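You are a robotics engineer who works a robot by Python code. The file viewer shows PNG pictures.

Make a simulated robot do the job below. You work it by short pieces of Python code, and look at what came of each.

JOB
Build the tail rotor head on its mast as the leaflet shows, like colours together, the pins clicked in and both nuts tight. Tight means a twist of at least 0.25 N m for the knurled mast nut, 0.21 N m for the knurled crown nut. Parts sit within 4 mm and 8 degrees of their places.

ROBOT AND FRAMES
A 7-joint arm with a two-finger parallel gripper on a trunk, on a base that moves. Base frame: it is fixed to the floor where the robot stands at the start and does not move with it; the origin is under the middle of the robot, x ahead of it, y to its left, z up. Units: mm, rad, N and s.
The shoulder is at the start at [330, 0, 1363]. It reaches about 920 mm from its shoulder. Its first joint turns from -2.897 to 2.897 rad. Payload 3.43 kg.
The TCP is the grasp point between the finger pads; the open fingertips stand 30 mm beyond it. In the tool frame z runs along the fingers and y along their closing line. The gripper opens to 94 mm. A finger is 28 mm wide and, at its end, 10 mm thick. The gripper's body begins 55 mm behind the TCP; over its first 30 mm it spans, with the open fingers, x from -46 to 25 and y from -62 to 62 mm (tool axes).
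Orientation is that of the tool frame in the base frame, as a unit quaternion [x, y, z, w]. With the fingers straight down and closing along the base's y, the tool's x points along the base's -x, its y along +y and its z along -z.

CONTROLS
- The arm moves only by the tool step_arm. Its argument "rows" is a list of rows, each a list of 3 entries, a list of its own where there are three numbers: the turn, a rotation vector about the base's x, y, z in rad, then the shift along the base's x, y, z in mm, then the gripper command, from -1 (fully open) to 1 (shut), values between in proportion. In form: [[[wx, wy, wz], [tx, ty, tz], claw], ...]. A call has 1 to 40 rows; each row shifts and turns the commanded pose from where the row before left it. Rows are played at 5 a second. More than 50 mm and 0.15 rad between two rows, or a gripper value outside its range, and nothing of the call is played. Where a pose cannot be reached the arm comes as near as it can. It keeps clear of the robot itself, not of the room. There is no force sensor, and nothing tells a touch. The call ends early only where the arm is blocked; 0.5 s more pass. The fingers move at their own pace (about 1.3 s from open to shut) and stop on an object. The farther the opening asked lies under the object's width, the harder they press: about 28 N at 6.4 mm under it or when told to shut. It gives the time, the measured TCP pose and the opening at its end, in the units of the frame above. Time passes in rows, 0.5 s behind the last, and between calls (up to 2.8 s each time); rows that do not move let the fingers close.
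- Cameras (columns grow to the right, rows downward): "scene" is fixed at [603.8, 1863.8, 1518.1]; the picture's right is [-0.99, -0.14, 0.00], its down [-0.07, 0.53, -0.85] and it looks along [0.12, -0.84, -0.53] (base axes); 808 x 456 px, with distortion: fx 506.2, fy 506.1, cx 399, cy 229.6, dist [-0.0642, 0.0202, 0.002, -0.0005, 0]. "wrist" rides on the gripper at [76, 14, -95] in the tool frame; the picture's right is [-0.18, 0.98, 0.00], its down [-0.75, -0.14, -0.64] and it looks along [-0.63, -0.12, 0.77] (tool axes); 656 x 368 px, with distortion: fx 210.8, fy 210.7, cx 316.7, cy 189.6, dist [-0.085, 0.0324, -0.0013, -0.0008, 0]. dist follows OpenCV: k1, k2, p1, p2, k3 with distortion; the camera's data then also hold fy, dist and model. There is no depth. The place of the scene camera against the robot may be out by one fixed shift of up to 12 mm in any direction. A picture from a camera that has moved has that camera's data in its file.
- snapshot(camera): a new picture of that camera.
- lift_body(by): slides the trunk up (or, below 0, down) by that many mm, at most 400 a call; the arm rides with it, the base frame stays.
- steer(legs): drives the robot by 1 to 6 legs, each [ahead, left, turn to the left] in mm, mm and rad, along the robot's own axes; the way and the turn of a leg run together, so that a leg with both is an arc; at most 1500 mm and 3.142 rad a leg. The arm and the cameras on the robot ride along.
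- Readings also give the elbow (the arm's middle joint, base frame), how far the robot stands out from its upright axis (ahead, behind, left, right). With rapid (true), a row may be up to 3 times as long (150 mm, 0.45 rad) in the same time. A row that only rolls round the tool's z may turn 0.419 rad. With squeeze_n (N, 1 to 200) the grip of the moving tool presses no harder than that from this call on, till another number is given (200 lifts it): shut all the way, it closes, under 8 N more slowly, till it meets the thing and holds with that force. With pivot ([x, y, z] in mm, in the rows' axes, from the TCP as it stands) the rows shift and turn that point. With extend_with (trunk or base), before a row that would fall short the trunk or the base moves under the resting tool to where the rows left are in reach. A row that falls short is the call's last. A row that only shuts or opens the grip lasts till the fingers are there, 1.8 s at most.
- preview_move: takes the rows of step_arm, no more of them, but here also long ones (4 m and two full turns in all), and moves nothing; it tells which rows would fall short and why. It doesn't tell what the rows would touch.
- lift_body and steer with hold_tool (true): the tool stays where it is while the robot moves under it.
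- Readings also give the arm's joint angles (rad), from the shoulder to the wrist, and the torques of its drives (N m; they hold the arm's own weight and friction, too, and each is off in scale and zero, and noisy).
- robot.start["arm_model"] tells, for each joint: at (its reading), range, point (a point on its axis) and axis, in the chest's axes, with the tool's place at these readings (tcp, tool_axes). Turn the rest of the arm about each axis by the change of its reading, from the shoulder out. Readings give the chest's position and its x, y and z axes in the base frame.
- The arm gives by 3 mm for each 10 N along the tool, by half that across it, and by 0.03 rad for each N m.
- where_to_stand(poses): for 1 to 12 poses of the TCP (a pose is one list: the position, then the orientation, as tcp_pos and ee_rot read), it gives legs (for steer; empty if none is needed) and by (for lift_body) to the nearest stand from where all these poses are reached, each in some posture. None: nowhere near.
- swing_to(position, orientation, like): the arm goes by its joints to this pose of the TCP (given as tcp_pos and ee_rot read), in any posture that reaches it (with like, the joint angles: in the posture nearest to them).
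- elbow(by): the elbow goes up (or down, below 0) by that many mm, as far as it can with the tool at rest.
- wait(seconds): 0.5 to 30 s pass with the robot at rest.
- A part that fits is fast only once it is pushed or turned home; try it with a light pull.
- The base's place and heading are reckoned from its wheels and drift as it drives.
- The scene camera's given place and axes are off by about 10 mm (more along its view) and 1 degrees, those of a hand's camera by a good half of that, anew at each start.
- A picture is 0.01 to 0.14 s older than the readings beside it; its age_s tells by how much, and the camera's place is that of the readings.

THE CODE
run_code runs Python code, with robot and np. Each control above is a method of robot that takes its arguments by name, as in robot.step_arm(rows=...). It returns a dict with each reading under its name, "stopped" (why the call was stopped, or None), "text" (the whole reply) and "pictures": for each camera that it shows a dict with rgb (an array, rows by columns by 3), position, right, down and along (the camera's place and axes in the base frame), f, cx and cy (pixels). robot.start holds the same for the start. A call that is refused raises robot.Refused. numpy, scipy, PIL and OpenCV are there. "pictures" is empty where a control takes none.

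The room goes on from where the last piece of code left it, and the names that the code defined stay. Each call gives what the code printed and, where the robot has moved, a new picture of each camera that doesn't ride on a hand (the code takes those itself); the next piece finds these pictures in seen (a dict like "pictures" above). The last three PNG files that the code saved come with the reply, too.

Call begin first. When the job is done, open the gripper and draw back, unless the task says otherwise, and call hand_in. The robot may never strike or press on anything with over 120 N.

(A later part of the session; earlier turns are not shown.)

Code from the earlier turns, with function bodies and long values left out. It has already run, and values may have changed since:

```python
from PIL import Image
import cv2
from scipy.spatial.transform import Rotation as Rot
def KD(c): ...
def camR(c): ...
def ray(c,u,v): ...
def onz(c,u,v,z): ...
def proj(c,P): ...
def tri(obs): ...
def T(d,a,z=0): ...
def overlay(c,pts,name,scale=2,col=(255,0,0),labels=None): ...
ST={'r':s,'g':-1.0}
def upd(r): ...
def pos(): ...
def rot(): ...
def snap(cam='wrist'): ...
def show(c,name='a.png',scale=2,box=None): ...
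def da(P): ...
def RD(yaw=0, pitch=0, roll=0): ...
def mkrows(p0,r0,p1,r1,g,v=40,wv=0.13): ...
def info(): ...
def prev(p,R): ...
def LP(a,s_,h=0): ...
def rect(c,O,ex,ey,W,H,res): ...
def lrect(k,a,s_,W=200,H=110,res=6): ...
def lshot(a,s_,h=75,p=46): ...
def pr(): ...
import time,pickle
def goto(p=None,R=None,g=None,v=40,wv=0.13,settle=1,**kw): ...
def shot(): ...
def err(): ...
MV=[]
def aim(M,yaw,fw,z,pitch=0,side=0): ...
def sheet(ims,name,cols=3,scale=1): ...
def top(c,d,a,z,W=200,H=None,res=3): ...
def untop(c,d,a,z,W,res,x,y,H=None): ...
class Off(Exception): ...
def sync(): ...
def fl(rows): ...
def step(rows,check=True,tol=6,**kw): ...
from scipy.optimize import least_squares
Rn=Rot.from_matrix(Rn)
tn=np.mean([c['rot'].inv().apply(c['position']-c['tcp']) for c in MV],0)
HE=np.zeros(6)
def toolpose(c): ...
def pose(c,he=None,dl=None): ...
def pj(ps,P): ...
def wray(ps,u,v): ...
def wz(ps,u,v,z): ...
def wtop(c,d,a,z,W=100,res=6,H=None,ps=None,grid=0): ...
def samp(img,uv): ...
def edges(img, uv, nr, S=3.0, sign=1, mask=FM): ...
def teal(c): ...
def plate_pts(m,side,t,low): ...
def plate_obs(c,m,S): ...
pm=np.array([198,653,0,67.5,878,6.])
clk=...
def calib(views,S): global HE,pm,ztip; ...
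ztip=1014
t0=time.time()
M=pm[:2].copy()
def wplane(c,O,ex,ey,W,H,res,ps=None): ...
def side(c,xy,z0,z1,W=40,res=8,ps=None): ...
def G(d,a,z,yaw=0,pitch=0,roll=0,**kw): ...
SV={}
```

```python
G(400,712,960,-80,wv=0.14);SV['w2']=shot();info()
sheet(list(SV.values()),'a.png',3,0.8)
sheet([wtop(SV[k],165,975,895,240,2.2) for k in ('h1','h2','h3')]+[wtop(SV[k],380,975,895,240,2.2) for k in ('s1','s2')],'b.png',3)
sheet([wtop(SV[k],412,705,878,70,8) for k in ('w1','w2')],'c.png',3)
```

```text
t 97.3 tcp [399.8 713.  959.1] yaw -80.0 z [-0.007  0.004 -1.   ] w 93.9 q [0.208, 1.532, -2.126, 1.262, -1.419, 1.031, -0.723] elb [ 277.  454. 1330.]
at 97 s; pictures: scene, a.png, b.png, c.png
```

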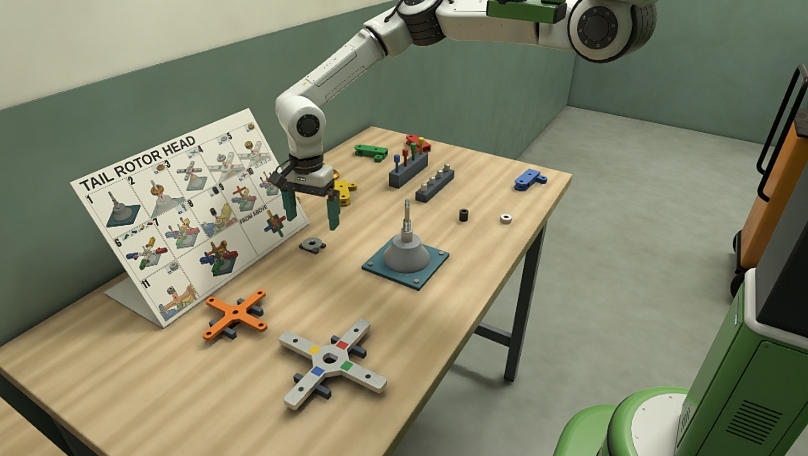

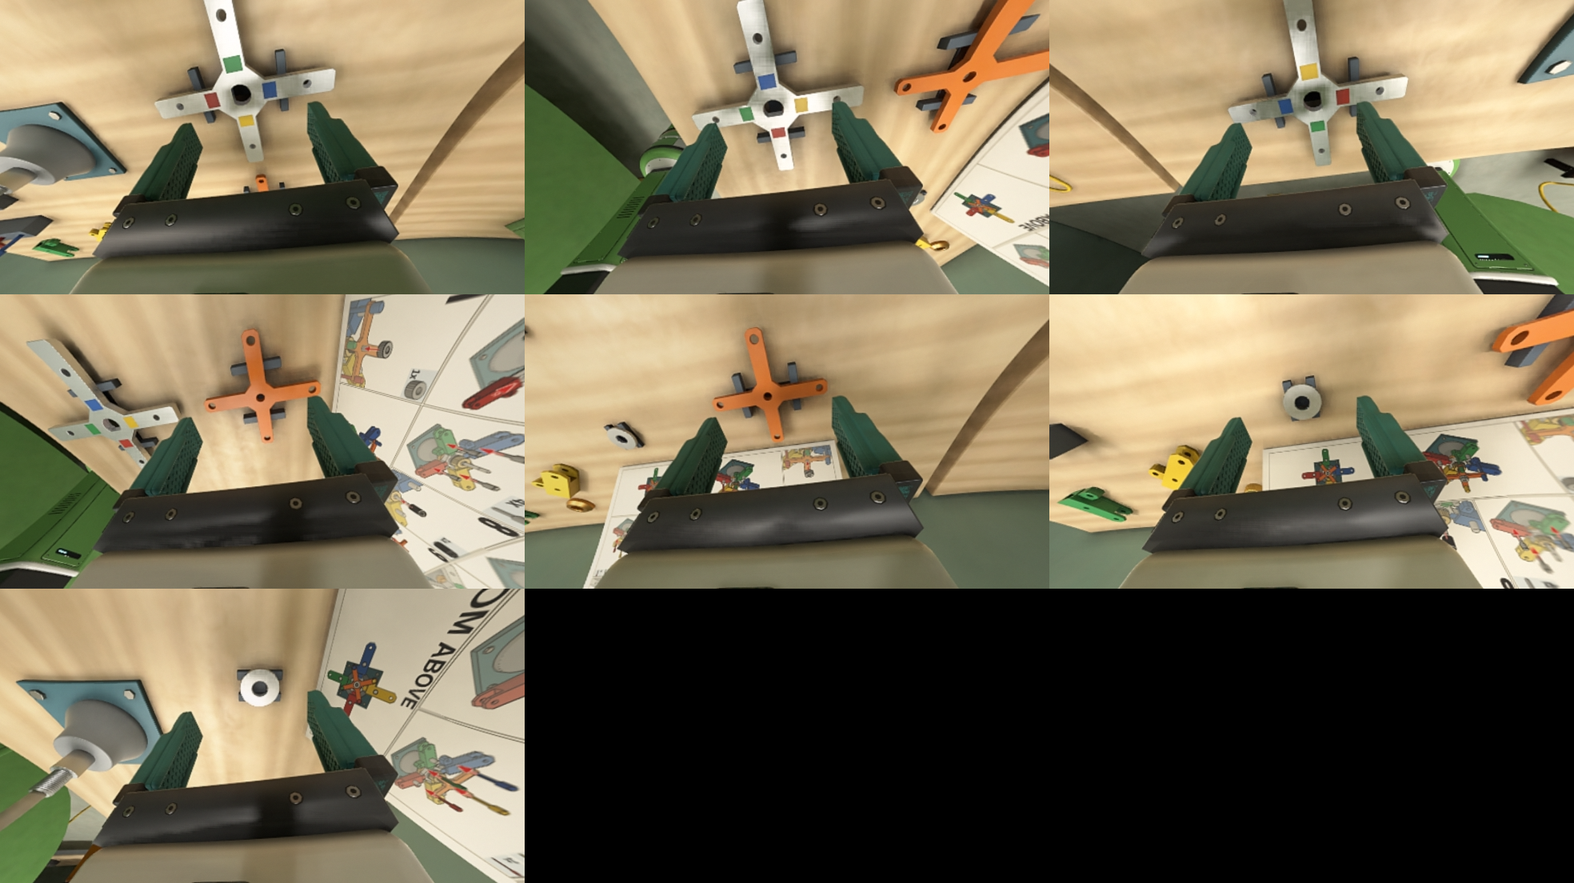

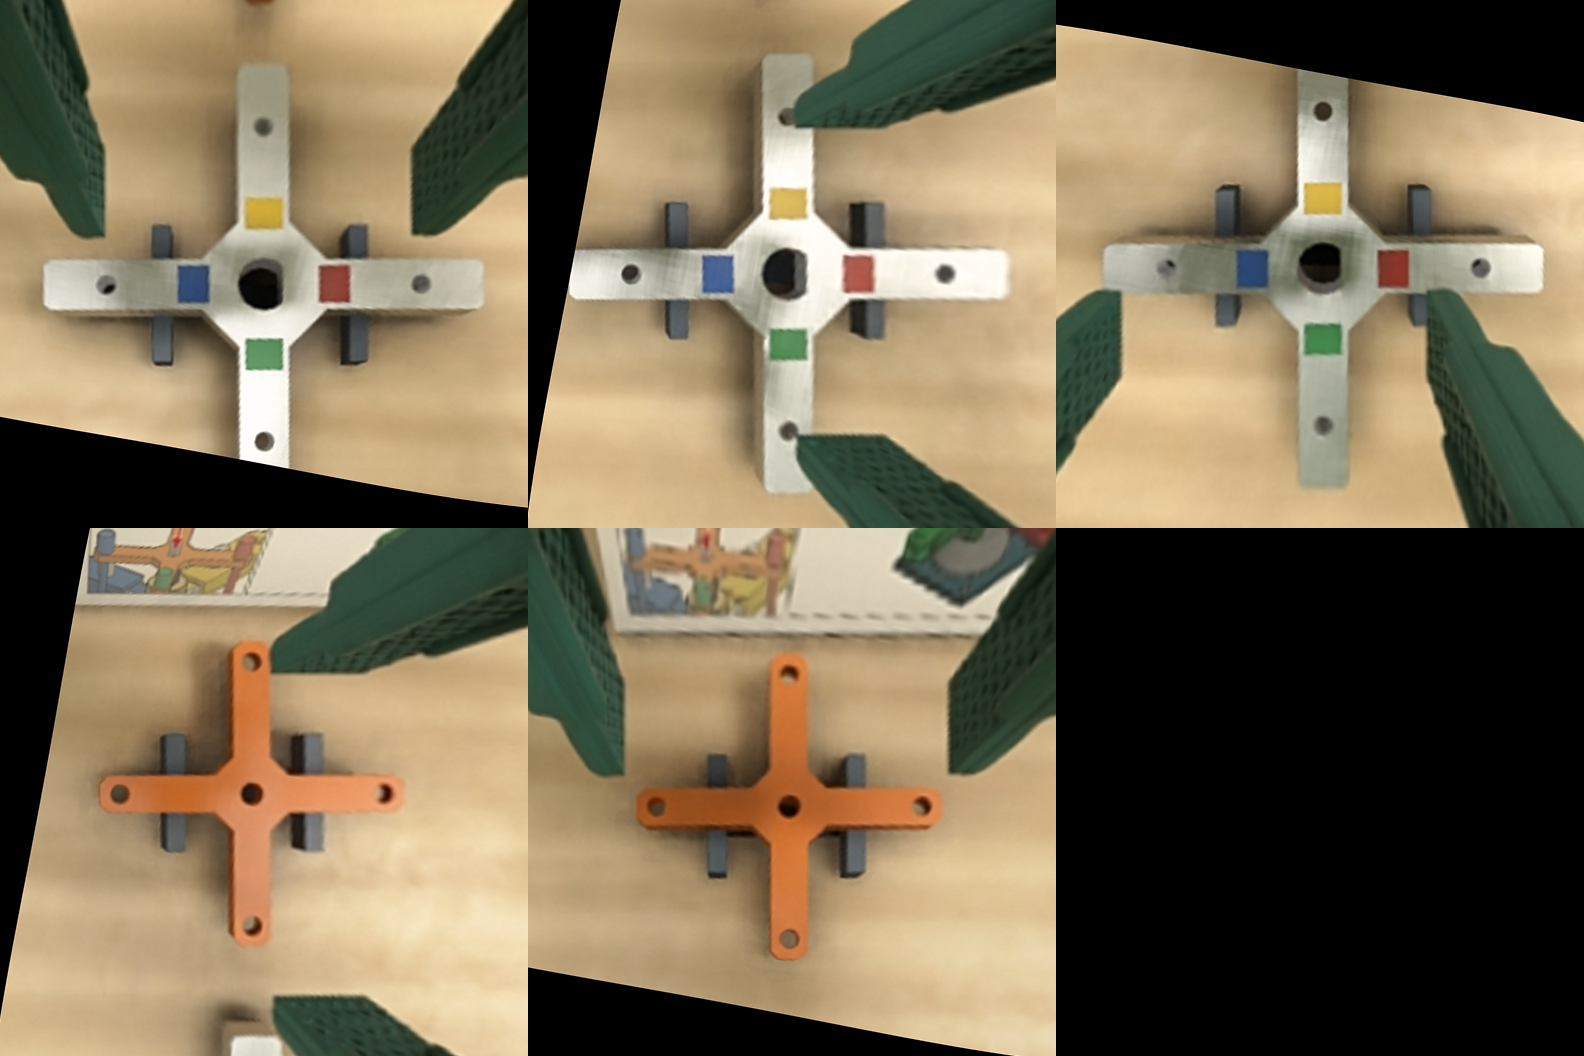

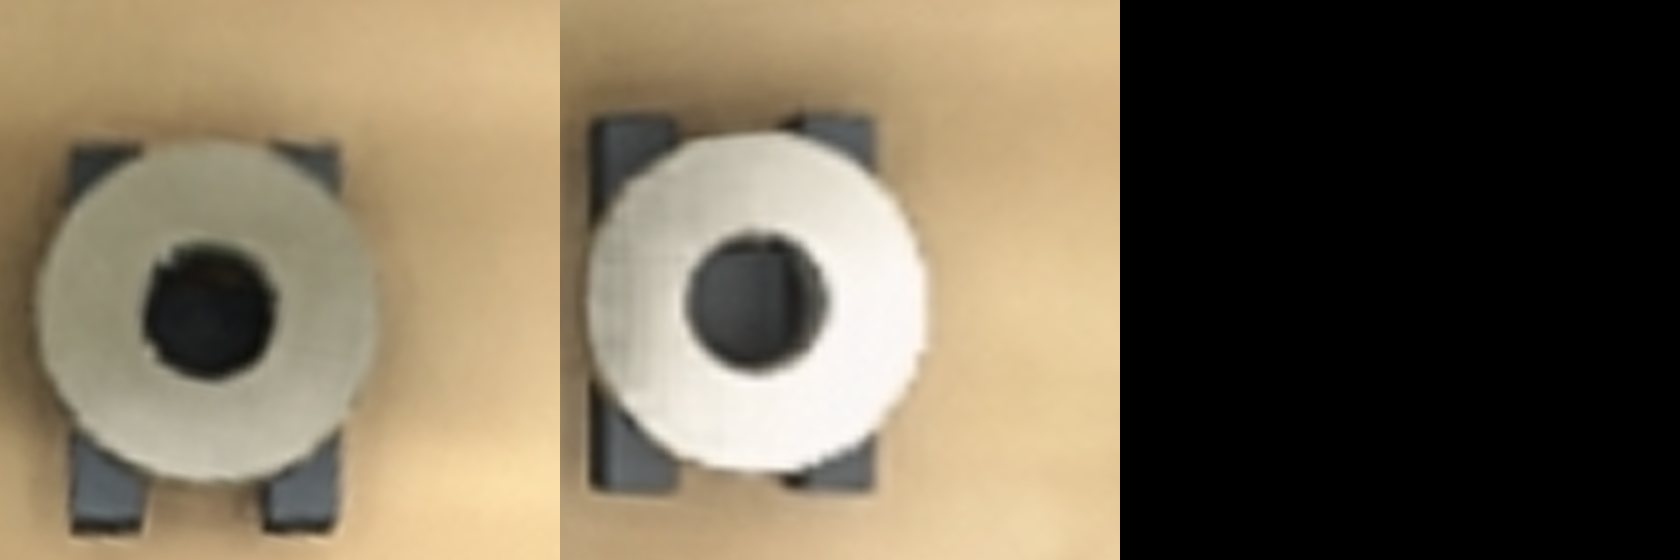

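```python
def wtri(obs):
    A=np.zeros((3,3));b=np.zeros(3)
    for ps,uv in obs:
        d=wray(ps,*uv);Mx=np.eye(3)-np.outer(d,d);A+=Mx;b+=Mx@ps[1]
    P=np.linalg.solve(A,b)
    return P.round(2),np.array([pj(ps,P)[0]-uv for ps,uv in obs]).round(1).tolist()
def tt(views,d,a,z,W,res,xys,H=None):
    H=H or W;obs=[]
    for c,xy in zip(views,xys):
        if xy is None: continue
        ps=pose(c);x=xy[0]%int(W*res);y=xy[1]%int(H*res);obs.append((ps,pj(ps,[d+H/2-y/res,a+W/2-x/res,z])[0]))
    return wtri(obs)
hv=[SV[k] for k in ('h1','h2','h3')]
for nm,xy in dict(Y=[(263.5,213),(788,203.5),(1323,198)],B=[(193.5,284),(717.5,274),(1252.5,268.5)],R=[(334.5,283.5),(859,273.5),(1393.5,268.5)],G=[(264.5,354.5),(788.5,344.5),(1323,339)],hR=[(421,283.5),(945.5,273.5),(1480.5,267.5)],hB=[(106,284.5),(631,273.5),(1165,268)]).items():
    print(nm,tt(hv,165,975,895,240,2.2,xy))
sv=[SV['s1'],SV['s2']]
for nm,xy in dict(c=[(252,793.5),(789,806)],L=[(119.5,794),(656,806.5)],R=[(384.5,793),(921.5,806)],U=[(252,661),(789,673.5)],D=[(252.5,925.5),(789,938.5)]).items():
    print(nm,tt(sv,380,975,895,240,2.2,xy))
print('washer',tt([SV['w1'],SV['w2']],412,705,878,70,8,[(208,310),(757,302)]))
G(400,700,1080,0);G(330,330,1080,0)
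for nm,(d,a,z,yaw) in dict(l1=(400,250,1010,0),l2=(420,250,1010,-90),p1=(300,300,980,-90),p2=(290,300,980,0),c1=(140,400,960,0),c2=(140,400,960,-90),b1=(100,150,970,-90),b2=(100,150,970,0)).items():
    try:
        G(d,a,z,yaw,wv=0.14);SV[nm]=shot();info()
    except Off as ex: print(nm,ex)
sheet(list(SV.values())[7:],'a.png',3,0.8)
```

```text
Y (array([192.83, 973.65, 887.  ]), [[-0.2, 0.3], [-0.1, -0.5], [0.2, 0.2]])
B (array([ 159.24, 1007.03,  886.73]), [[-0.2, 0.4], [-0.2, -0.6], [0.4, 0.1]])
R (array([159.43, 940.03, 887.02]), [[-0.1, 0.4], [-0.3, -0.5], [0.3, 0.1]])
G (array([125.73, 973.38, 886.84]), [[0.0, 0.5], [-0.3, -0.5], [0.5, 0.1]])
hR (array([159.54, 898.53, 886.43]), [[-0.2, 0.3], [-0.1, -0.5], [0.3, 0.2]])
hB (array([ 159.32, 1048.51,  886.54]), [[-0.4, 0.7], [-0.6, -1.3], [0.6, 0.2]])
c (array([378.76, 974.55, 882.04]), [[0.2, 0.2], [0.2, -0.2]])
L (array([ 378.49, 1039.04,  882.24]), [[0.2, 0.2], [0.2, -0.1]])
R (array([378.93, 909.98, 881.73]), [[0.1, 0.1], [0.1, -0.1]])
U (array([443.2 , 974.5 , 881.88]), [[0.1, 0.2], [0.1, -0.2]])
D (array([314.51, 974.41, 881.95]), [[0.1, 0.1], [0.1, -0.1]])
washer (array([409.46, 713.9 , 875.  ]), [[0.2, -0.2], [0.2, 0.2]])
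t 103.8 tcp [ 398.7  251.8 1009. ] yaw 0.0 z [-0.005 -0.005 -1.   ] w 93.9 q [1.093, 1.606, -2.07, 1.288, -1.388, 1.108, -2.995] elb [ 110.  184. 1359.]
t 106.6 tcp [ 420.7  252.9 1008.6] yaw -90.2 z [-0.01   0.007 -1.   ] w 93.9 q [1.016, 1.634, -2.157, 1.192, -1.257, 1.068, -1.489] elb [ 130.  200. 1366.]
t 108.0 tcp [300.1 302.6 977.5] yaw -90.0 z [-0.007  0.007 -1.   ] w 93.9 q [1.178, 1.682, -2.243, 1.674, -1.497, 0.897, -1.136] elb [  79.  165. 1390.]
t 110.8 tcp [287.9 302.6 979. ] yaw 0.2 z [-0.009 -0.006 -1.   ] w 93.9 q [1.204, 1.679, -2.227, 1.714, -1.548, 0.916, -2.672] elb [  69.  160. 1385.]
t 112.3 tcp [139.6 405.  958.9] yaw -0.2 z [-0.001 -0.006 -1.   ] w 93.9 q [1.216, 1.658, -2.32, 2.251, -2.03, 0.958, -1.984] elb [  64.  160. 1371.]
t 115.1 tcp [140.9 401.7 961. ] yaw -90.0 z [-0.008  0.003 -1.   ] w 93.9 q [1.496, 1.379, -2.117, 2.248, -2.07, 1.292, -0.688] elb [ -30.  141. 1272.]
t 116.9 tcp [100.5 151.2 968.2] yaw -89.8 z [-0.008  0.01  -1.   ] w 93.9 q [1.876, 1.614, -2.162, 1.815, -1.674, 0.995, -1.616] elb [-173.  135. 1356.]
b2 preview: would fall short: row 12 (row 12: joint 7 at its end (1 is at the shoulder); short by 2.0 mm and 0.14 rad; another posture of the arm reaches the last pose; with extend_with the robot looks for a place from which the rows are in reach)
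at 117 s; pictures: scene, a.png
```

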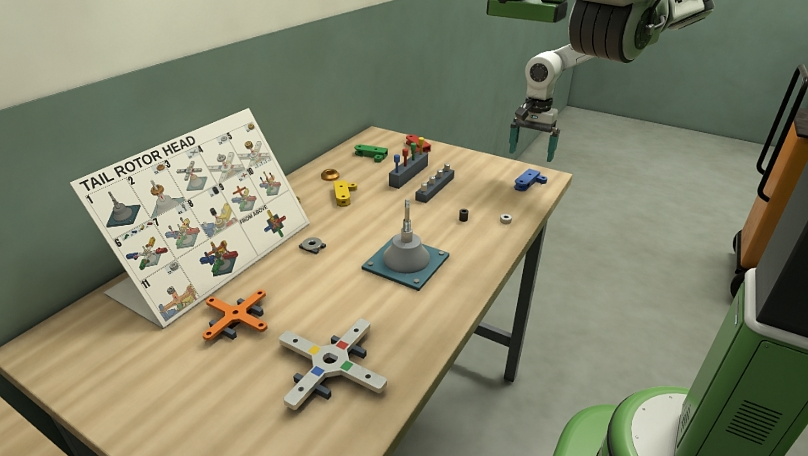

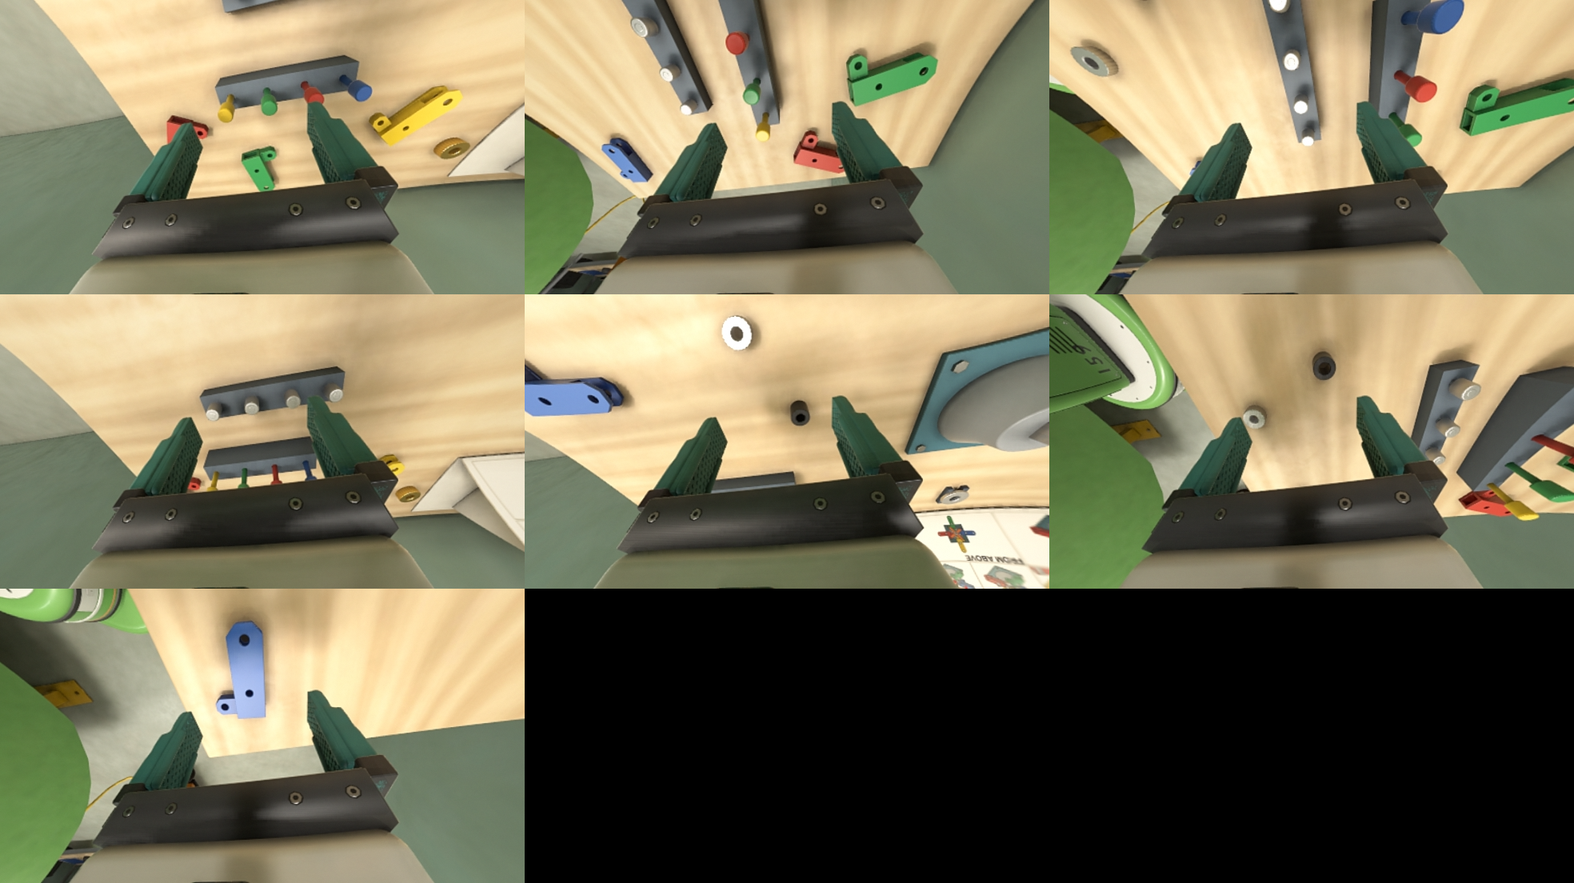

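```python
G(100,140,950,-180,wv=0.14);SV['b2']=shot();info()
G(100,110,940,-265,15,wv=0.14);SV['b3']=shot();info()
bv=[SV[k] for k in ('b1','b2','b3')]
sheet([wtop(c,95,140,885,130,4) for c in bv],'a.png',3)
sheet(bv[1:],'b.png',1,2)
```

```text
t 119.8 tcp [ 98.5 141.5 949. ] yaw 179.8 z [ 0.005  0.007 -1.   ] w 93.9 q [1.929, 1.513, -2.1, 1.772, -1.742, 1.063, -0.093] elb [-189.  140. 1319.]
t 122.5 tcp [ 99.7 112.6 937.9] yaw 94.9 z [-0.016  0.252 -0.968] w 93.9 q [1.918, 1.414, -2.049, 1.477, -1.45, 1.204, 1.014] elb [-184.  143. 1279.]
at 123 s; pictures: scene, a.png, b.png
```

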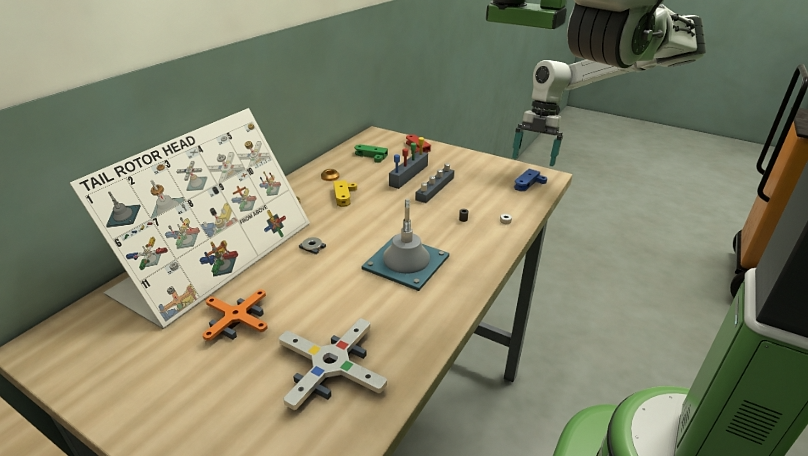

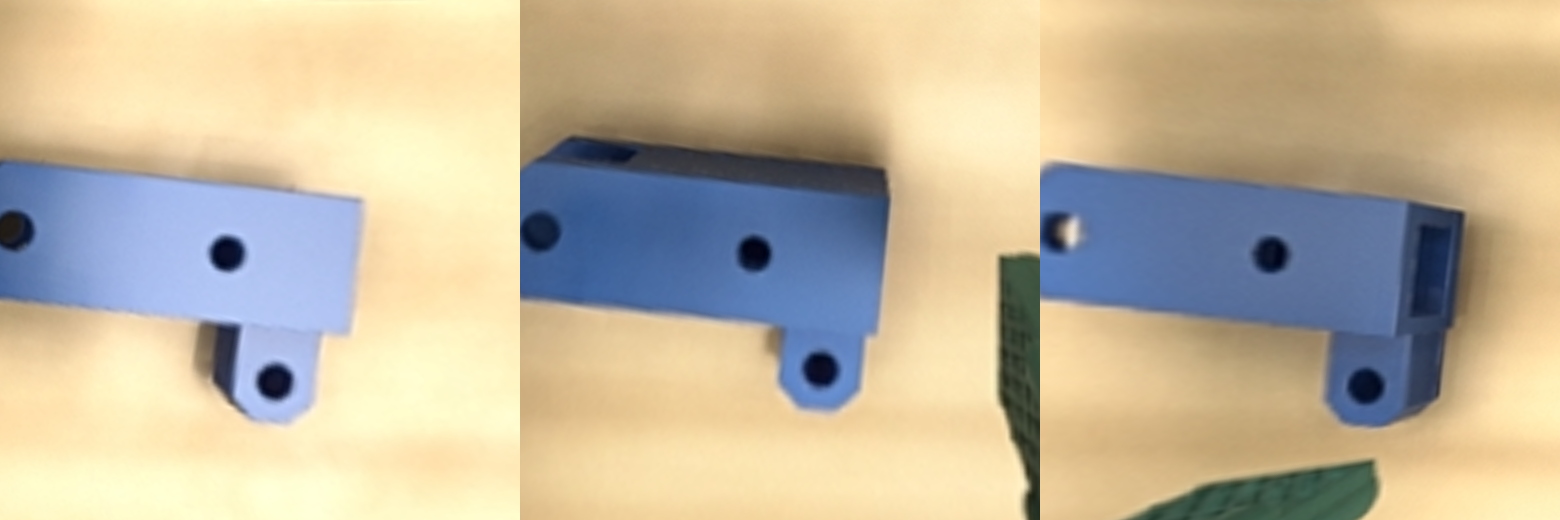

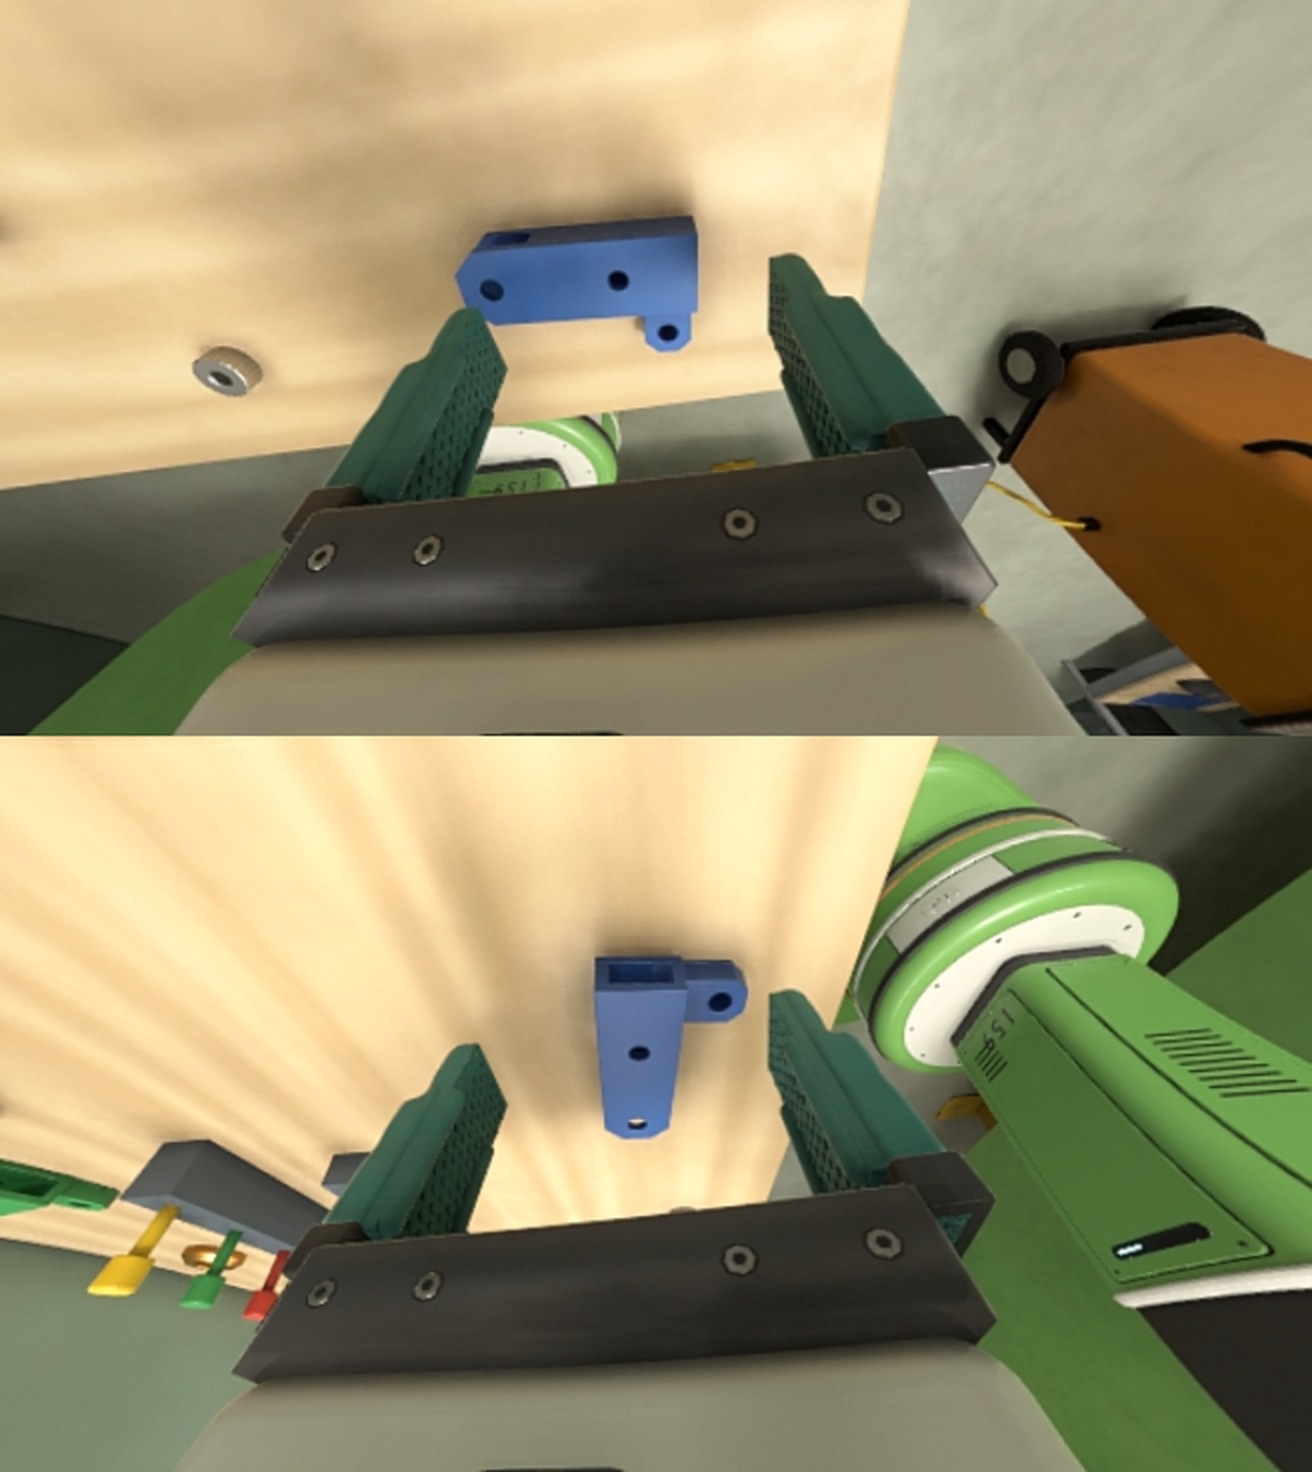

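```python
F={}
for nm,xy in dict(pin=[(227,253.5),(755,253.5),(1271,255)],tip=[(13,230),(541,231),(1062,232)],horn=[(275,382),(821,369),(1365,386)],c1=[(362,199),(890,198),(1408,201)],c2=[(349,334),(877,333),(1396,335)],low1=[None,(886,169),(1467,211)]).items():
    F[nm]=tt(bv,95,140,885,130,4,xy);print(nm,F[nm])
c1=F['c1'][0];c2=F['c2'][0];ex=(c2-c1);ex[2]=0;ex/=np.linalg.norm(ex)
im=wplane(SV['b3'],c1-ex*10+[0,0,10],ex,np.array([0,0,-1.]),80,50,14);Image.fromarray(im).save('a.png')
sheet([wtop(SV[k],305,300,905,200,4,60) for k in ('p1','p2','l1','l2')],'b.png',2)
sheet([wtop(SV[k],425,245,945,200,4,60) for k in ('p1','l1','l2')]+[wtop(SV[k],125,395,880,140,4) for k in ('c1','c2')],'c.png',2)
```

```text
pin (array([ 96.34, 147.27, 884.3 ]), [[-0.1, 0.7], [-1.1, 0.1], [-0.1, -0.6]])
tip (array([102.02, 201.08, 883.62]), [[-0.3, 0.8], [-0.9, -0.3], [0.1, -0.2]])
horn (array([ 61.61, 130.99, 875.72]), [[0.1, 0.6], [-0.9, 0.2], [-0.1, -0.6]])
c1 (array([110.06, 113.24, 883.96]), [[-0.1, 0.5], [-1.0, 0.2], [-0.3, -0.6]])
c2 (array([ 76.14, 116.44, 883.86]), [[0.1, 0.5], [-0.9, 0.1], [-0.0, -0.5]])
low1 (array([110.2 , 112.16, 863.31]), [[-0.0, 0.1], [-0.1, -0.0]])
at 123 s; pictures: a.png, b.png, c.png
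```

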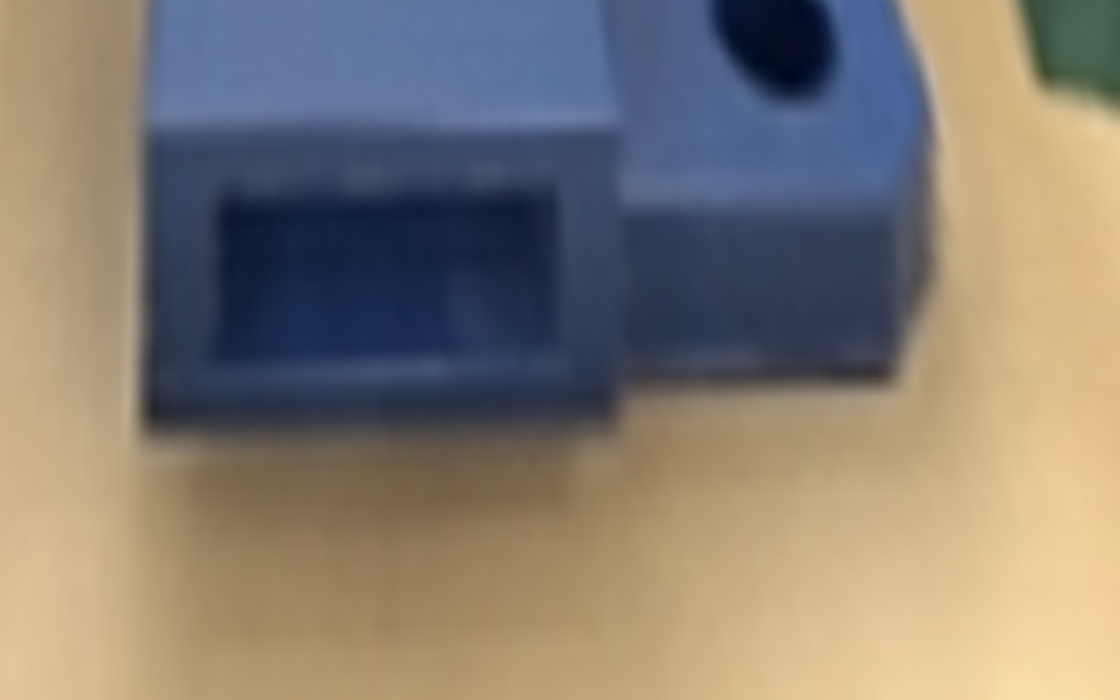

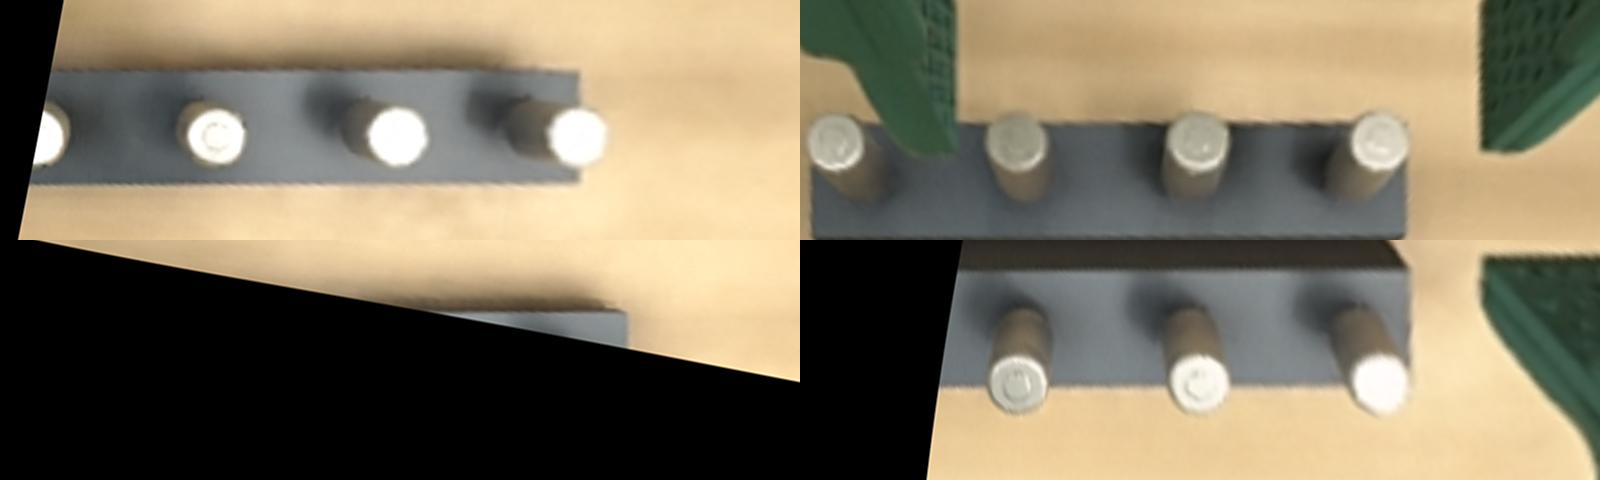

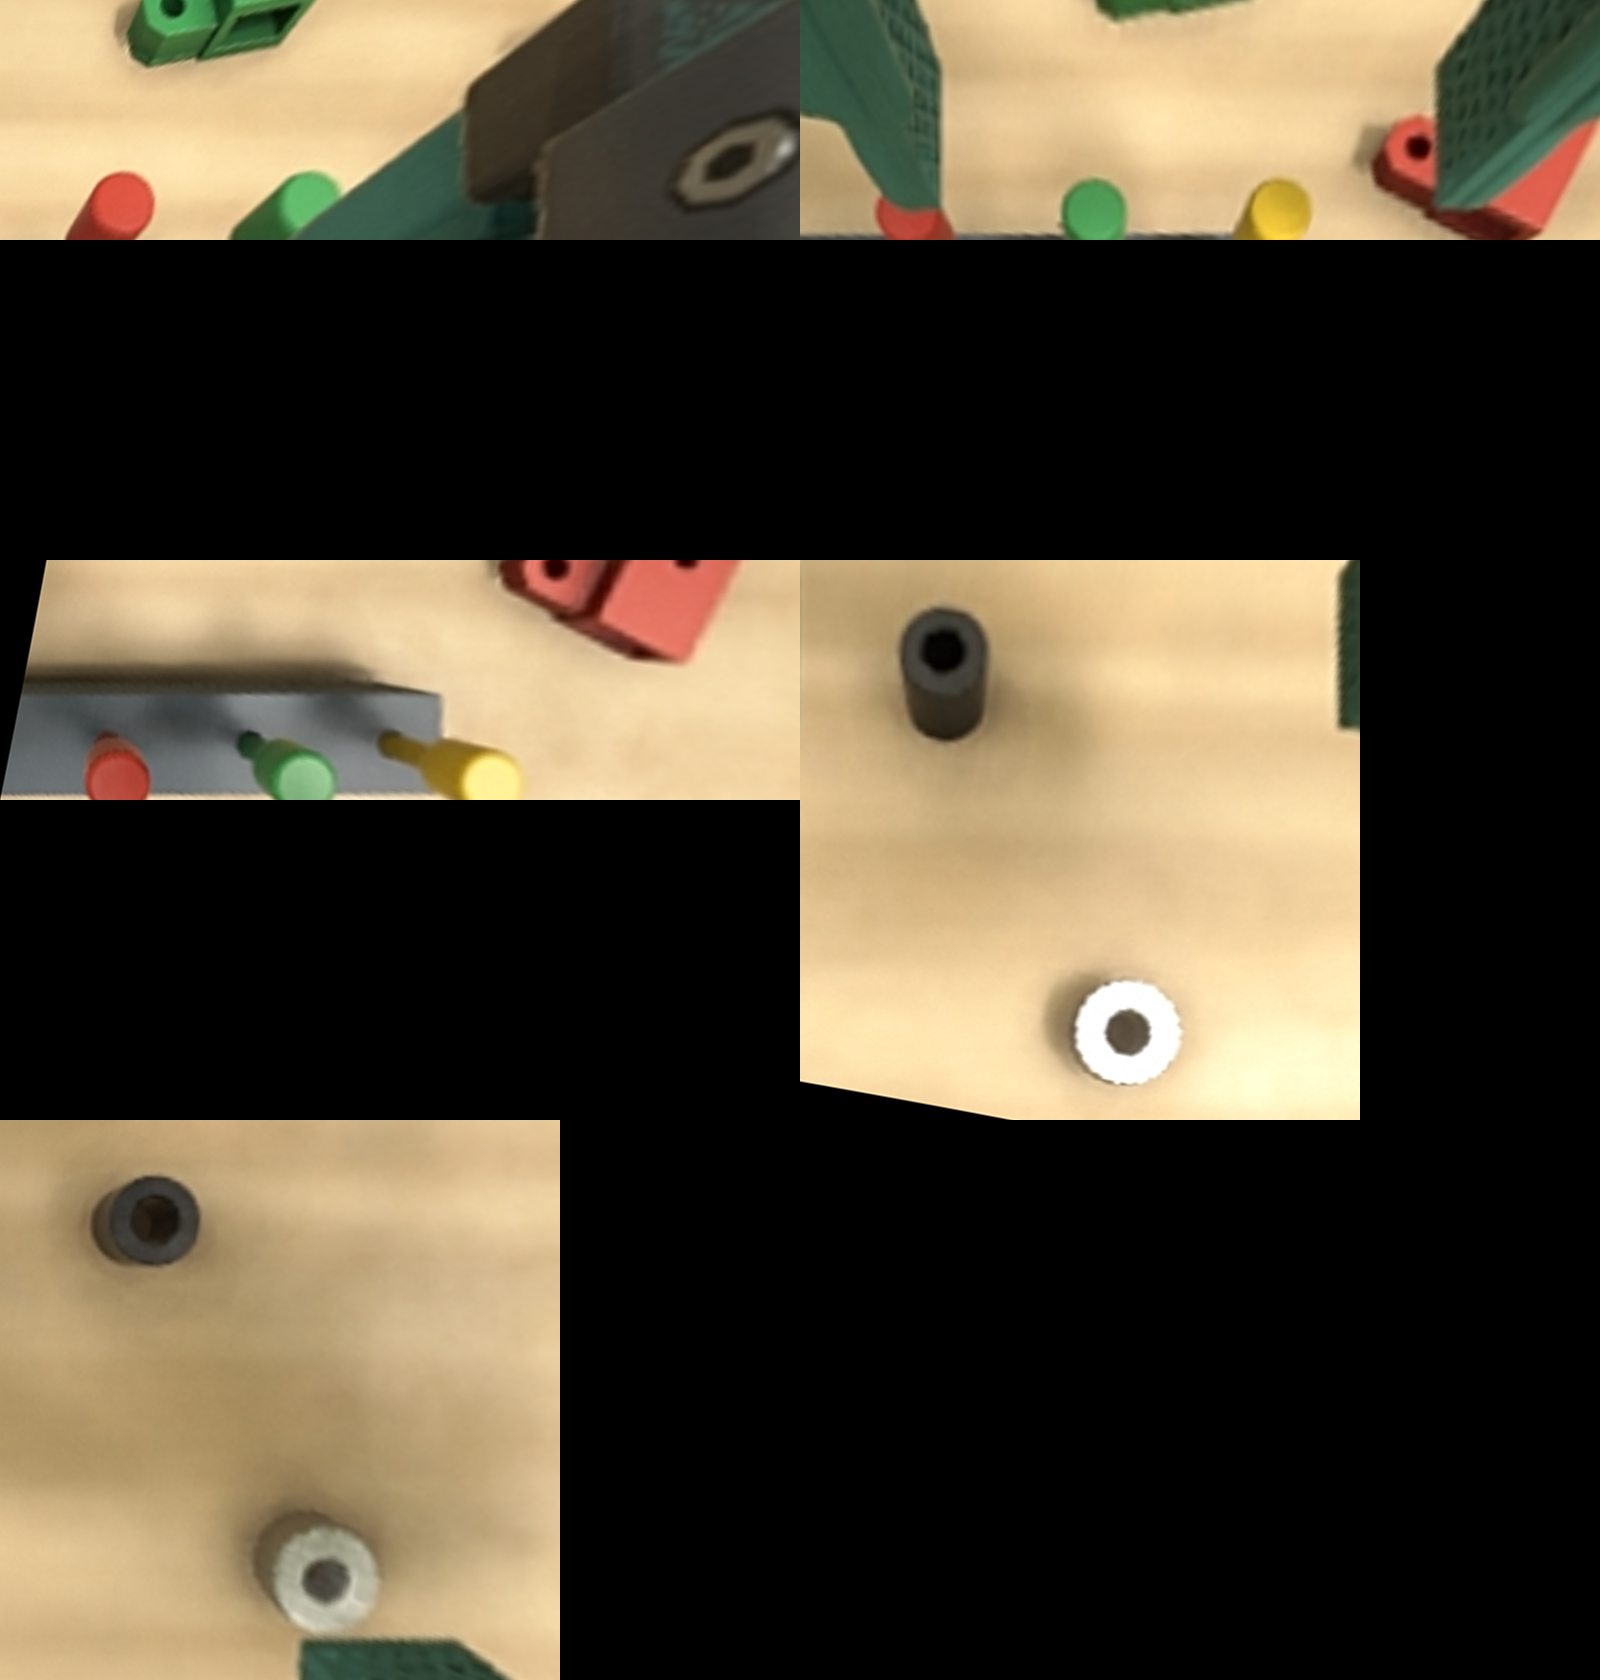

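```python
pv=[SV[k] for k in ('p1','p2','l2')]
for xy in [[None,(836,142),None],[(216,136),(1017,140),(1017,384)],[(398,136),(1199,141),(1199,384)],[(579,136),(1380,141),(1380,384)]][1:]:
    print('pin',tt(pv,305,300,905,200,4,xy,60))
lv=[SV[k] for k in ('p1','l1','l2')]
for xy in [[(122,204),(909,212),(118,777-560)],[(309,204),(1094,211),(305,778-560)],[None,(1281,211),(492,778-560)]]:
    print('link',tt(lv,425,245,945,200,4,xy,60))
cv=[SV['c1'],SV['c2']]
print('spacer',tt(cv,125,395,880,140,4,[(943-800,650),(155,1220)]),'crown',tt(cv,125,395,880,140,4,[(1128-800,1032),(326,1580)]))
G(120,150,1000,-265,0);G(250,300,1030,-180);G(330,380,1060,-90)
def tpose(): return ((Rot.from_rotvec(HE[3:]*1e-3)*Rn).as_matrix(),tn+HE[:3])
c=SV['b3']
ims=[]
for y in (-47,47):
    im=wplane(c,[30,y,-40],np.array([-1.,0,0]),np.array([0,0,1.]),60,80,10,tpose())
    for x in (-14,0,14): cv2.line(im,(300-x*10,0),(300-x*10,800),(255,0,0),1)
    for z in (0,30): cv2.line(im,(0,400+z*10),(600,400+z*10),(255,0,0),1)
    ims.append(im)
sheet(ims,'a.png',2)
```

```text
pin (array([300.17, 345.81, 905.59]), [[-1.1, 0.7], [0.2, 0.5], [0.7, -0.4]])
pin (array([300.07, 300.4 , 905.39]), [[-1.1, 0.5], [0.2, 0.5], [0.7, -0.3]])
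pin (array([300.06, 255.25, 905.4 ]), [[-0.9, 0.4], [0.3, 0.5], [0.6, -0.2]])
link (array([401.2 , 316.26, 948.42]), [[-0.9, -0.1], [-0.7, 1.1], [-0.8, -0.8]])
link (array([401.17, 270.88, 948.76]), [[-0.5, 0.1], [-0.7, 0.9], [-0.6, -0.9]])
link (array([401.1 , 225.02, 948.38]), [[-0.7, 0.6], [-0.5, -0.7]])
spacer (array([169.32, 428.53, 886.03]), [[-0.6, 0.5], [-0.5, -0.7]]) crown (array([ 77.49, 381.33, 874.9 ]), [[-0.5, 0.5], [-0.4, -0.4]])
at 129 s; pictures: scene, a.png
```

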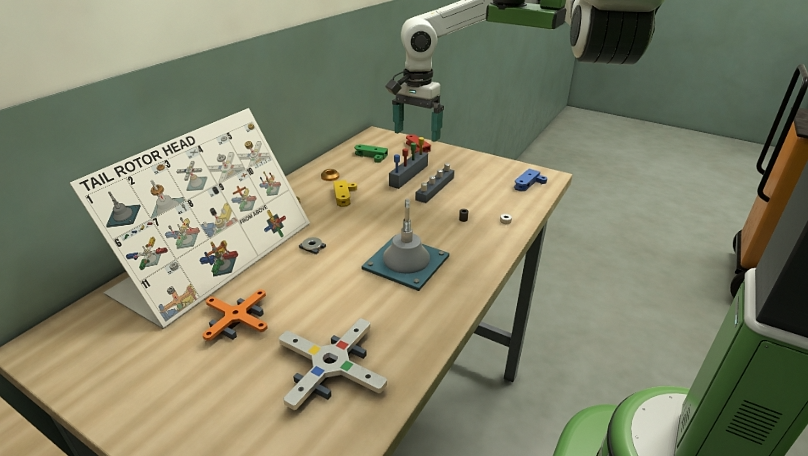

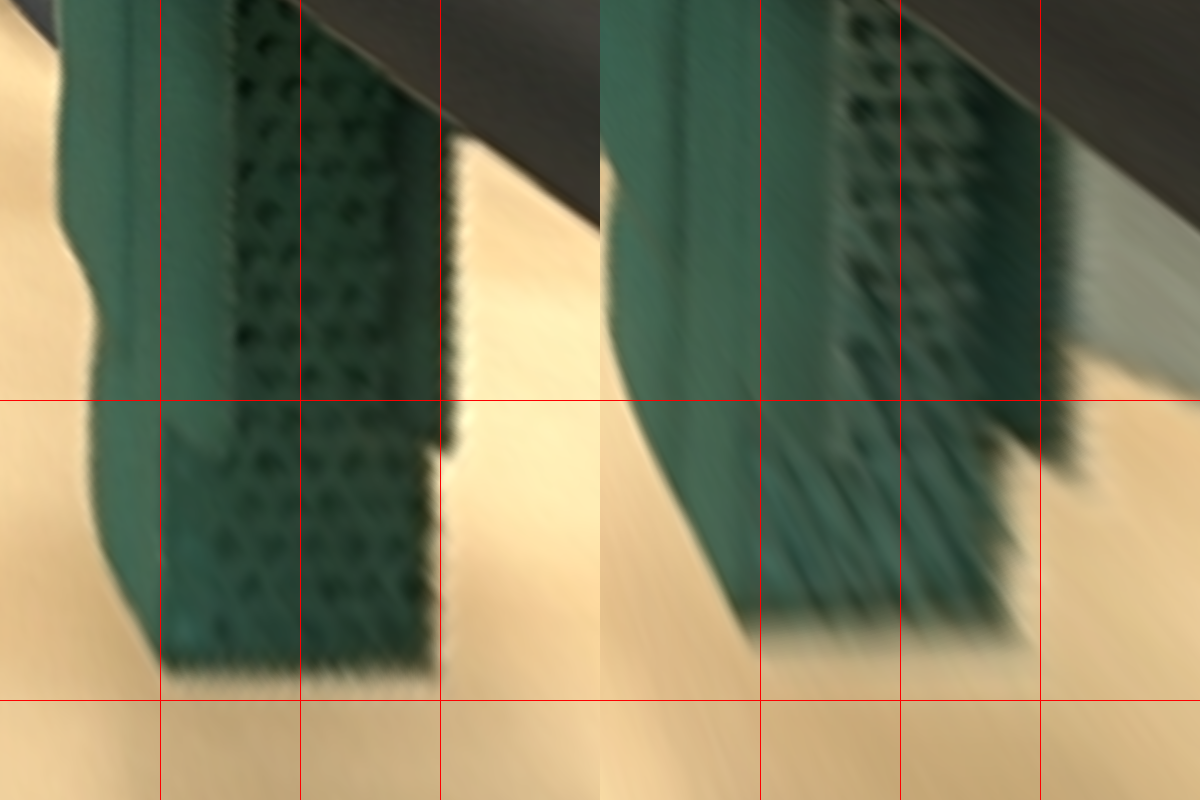

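```python
def grip(g,**kw):
    r=step([[[0,0,0],[0,0,0],g]],check=False,**kw); return r['width']
def gw(w): return float(np.clip(1-2*w/94.,-1,1))
FG={}
for w_ in (60,30,12,0):
    print(w_,grip(gw(w_)));step([[[0,0,0],[0,0,0],gw(w_)]]*2,check=False);print(ST['r']['width']);FG[w_]=shot()
grip(-1);FG[94]=shot()
sheet([FG[k]['rgb'][110:270,200:440] for k in (94,60,30,12,0)],'a.png',2,3.3)
```

```text
60 60.1
60.1
30 29.8
29.8
12 11.8
11.8
0 0.0
0.0
at 137 s; pictures: scene, a.png
```

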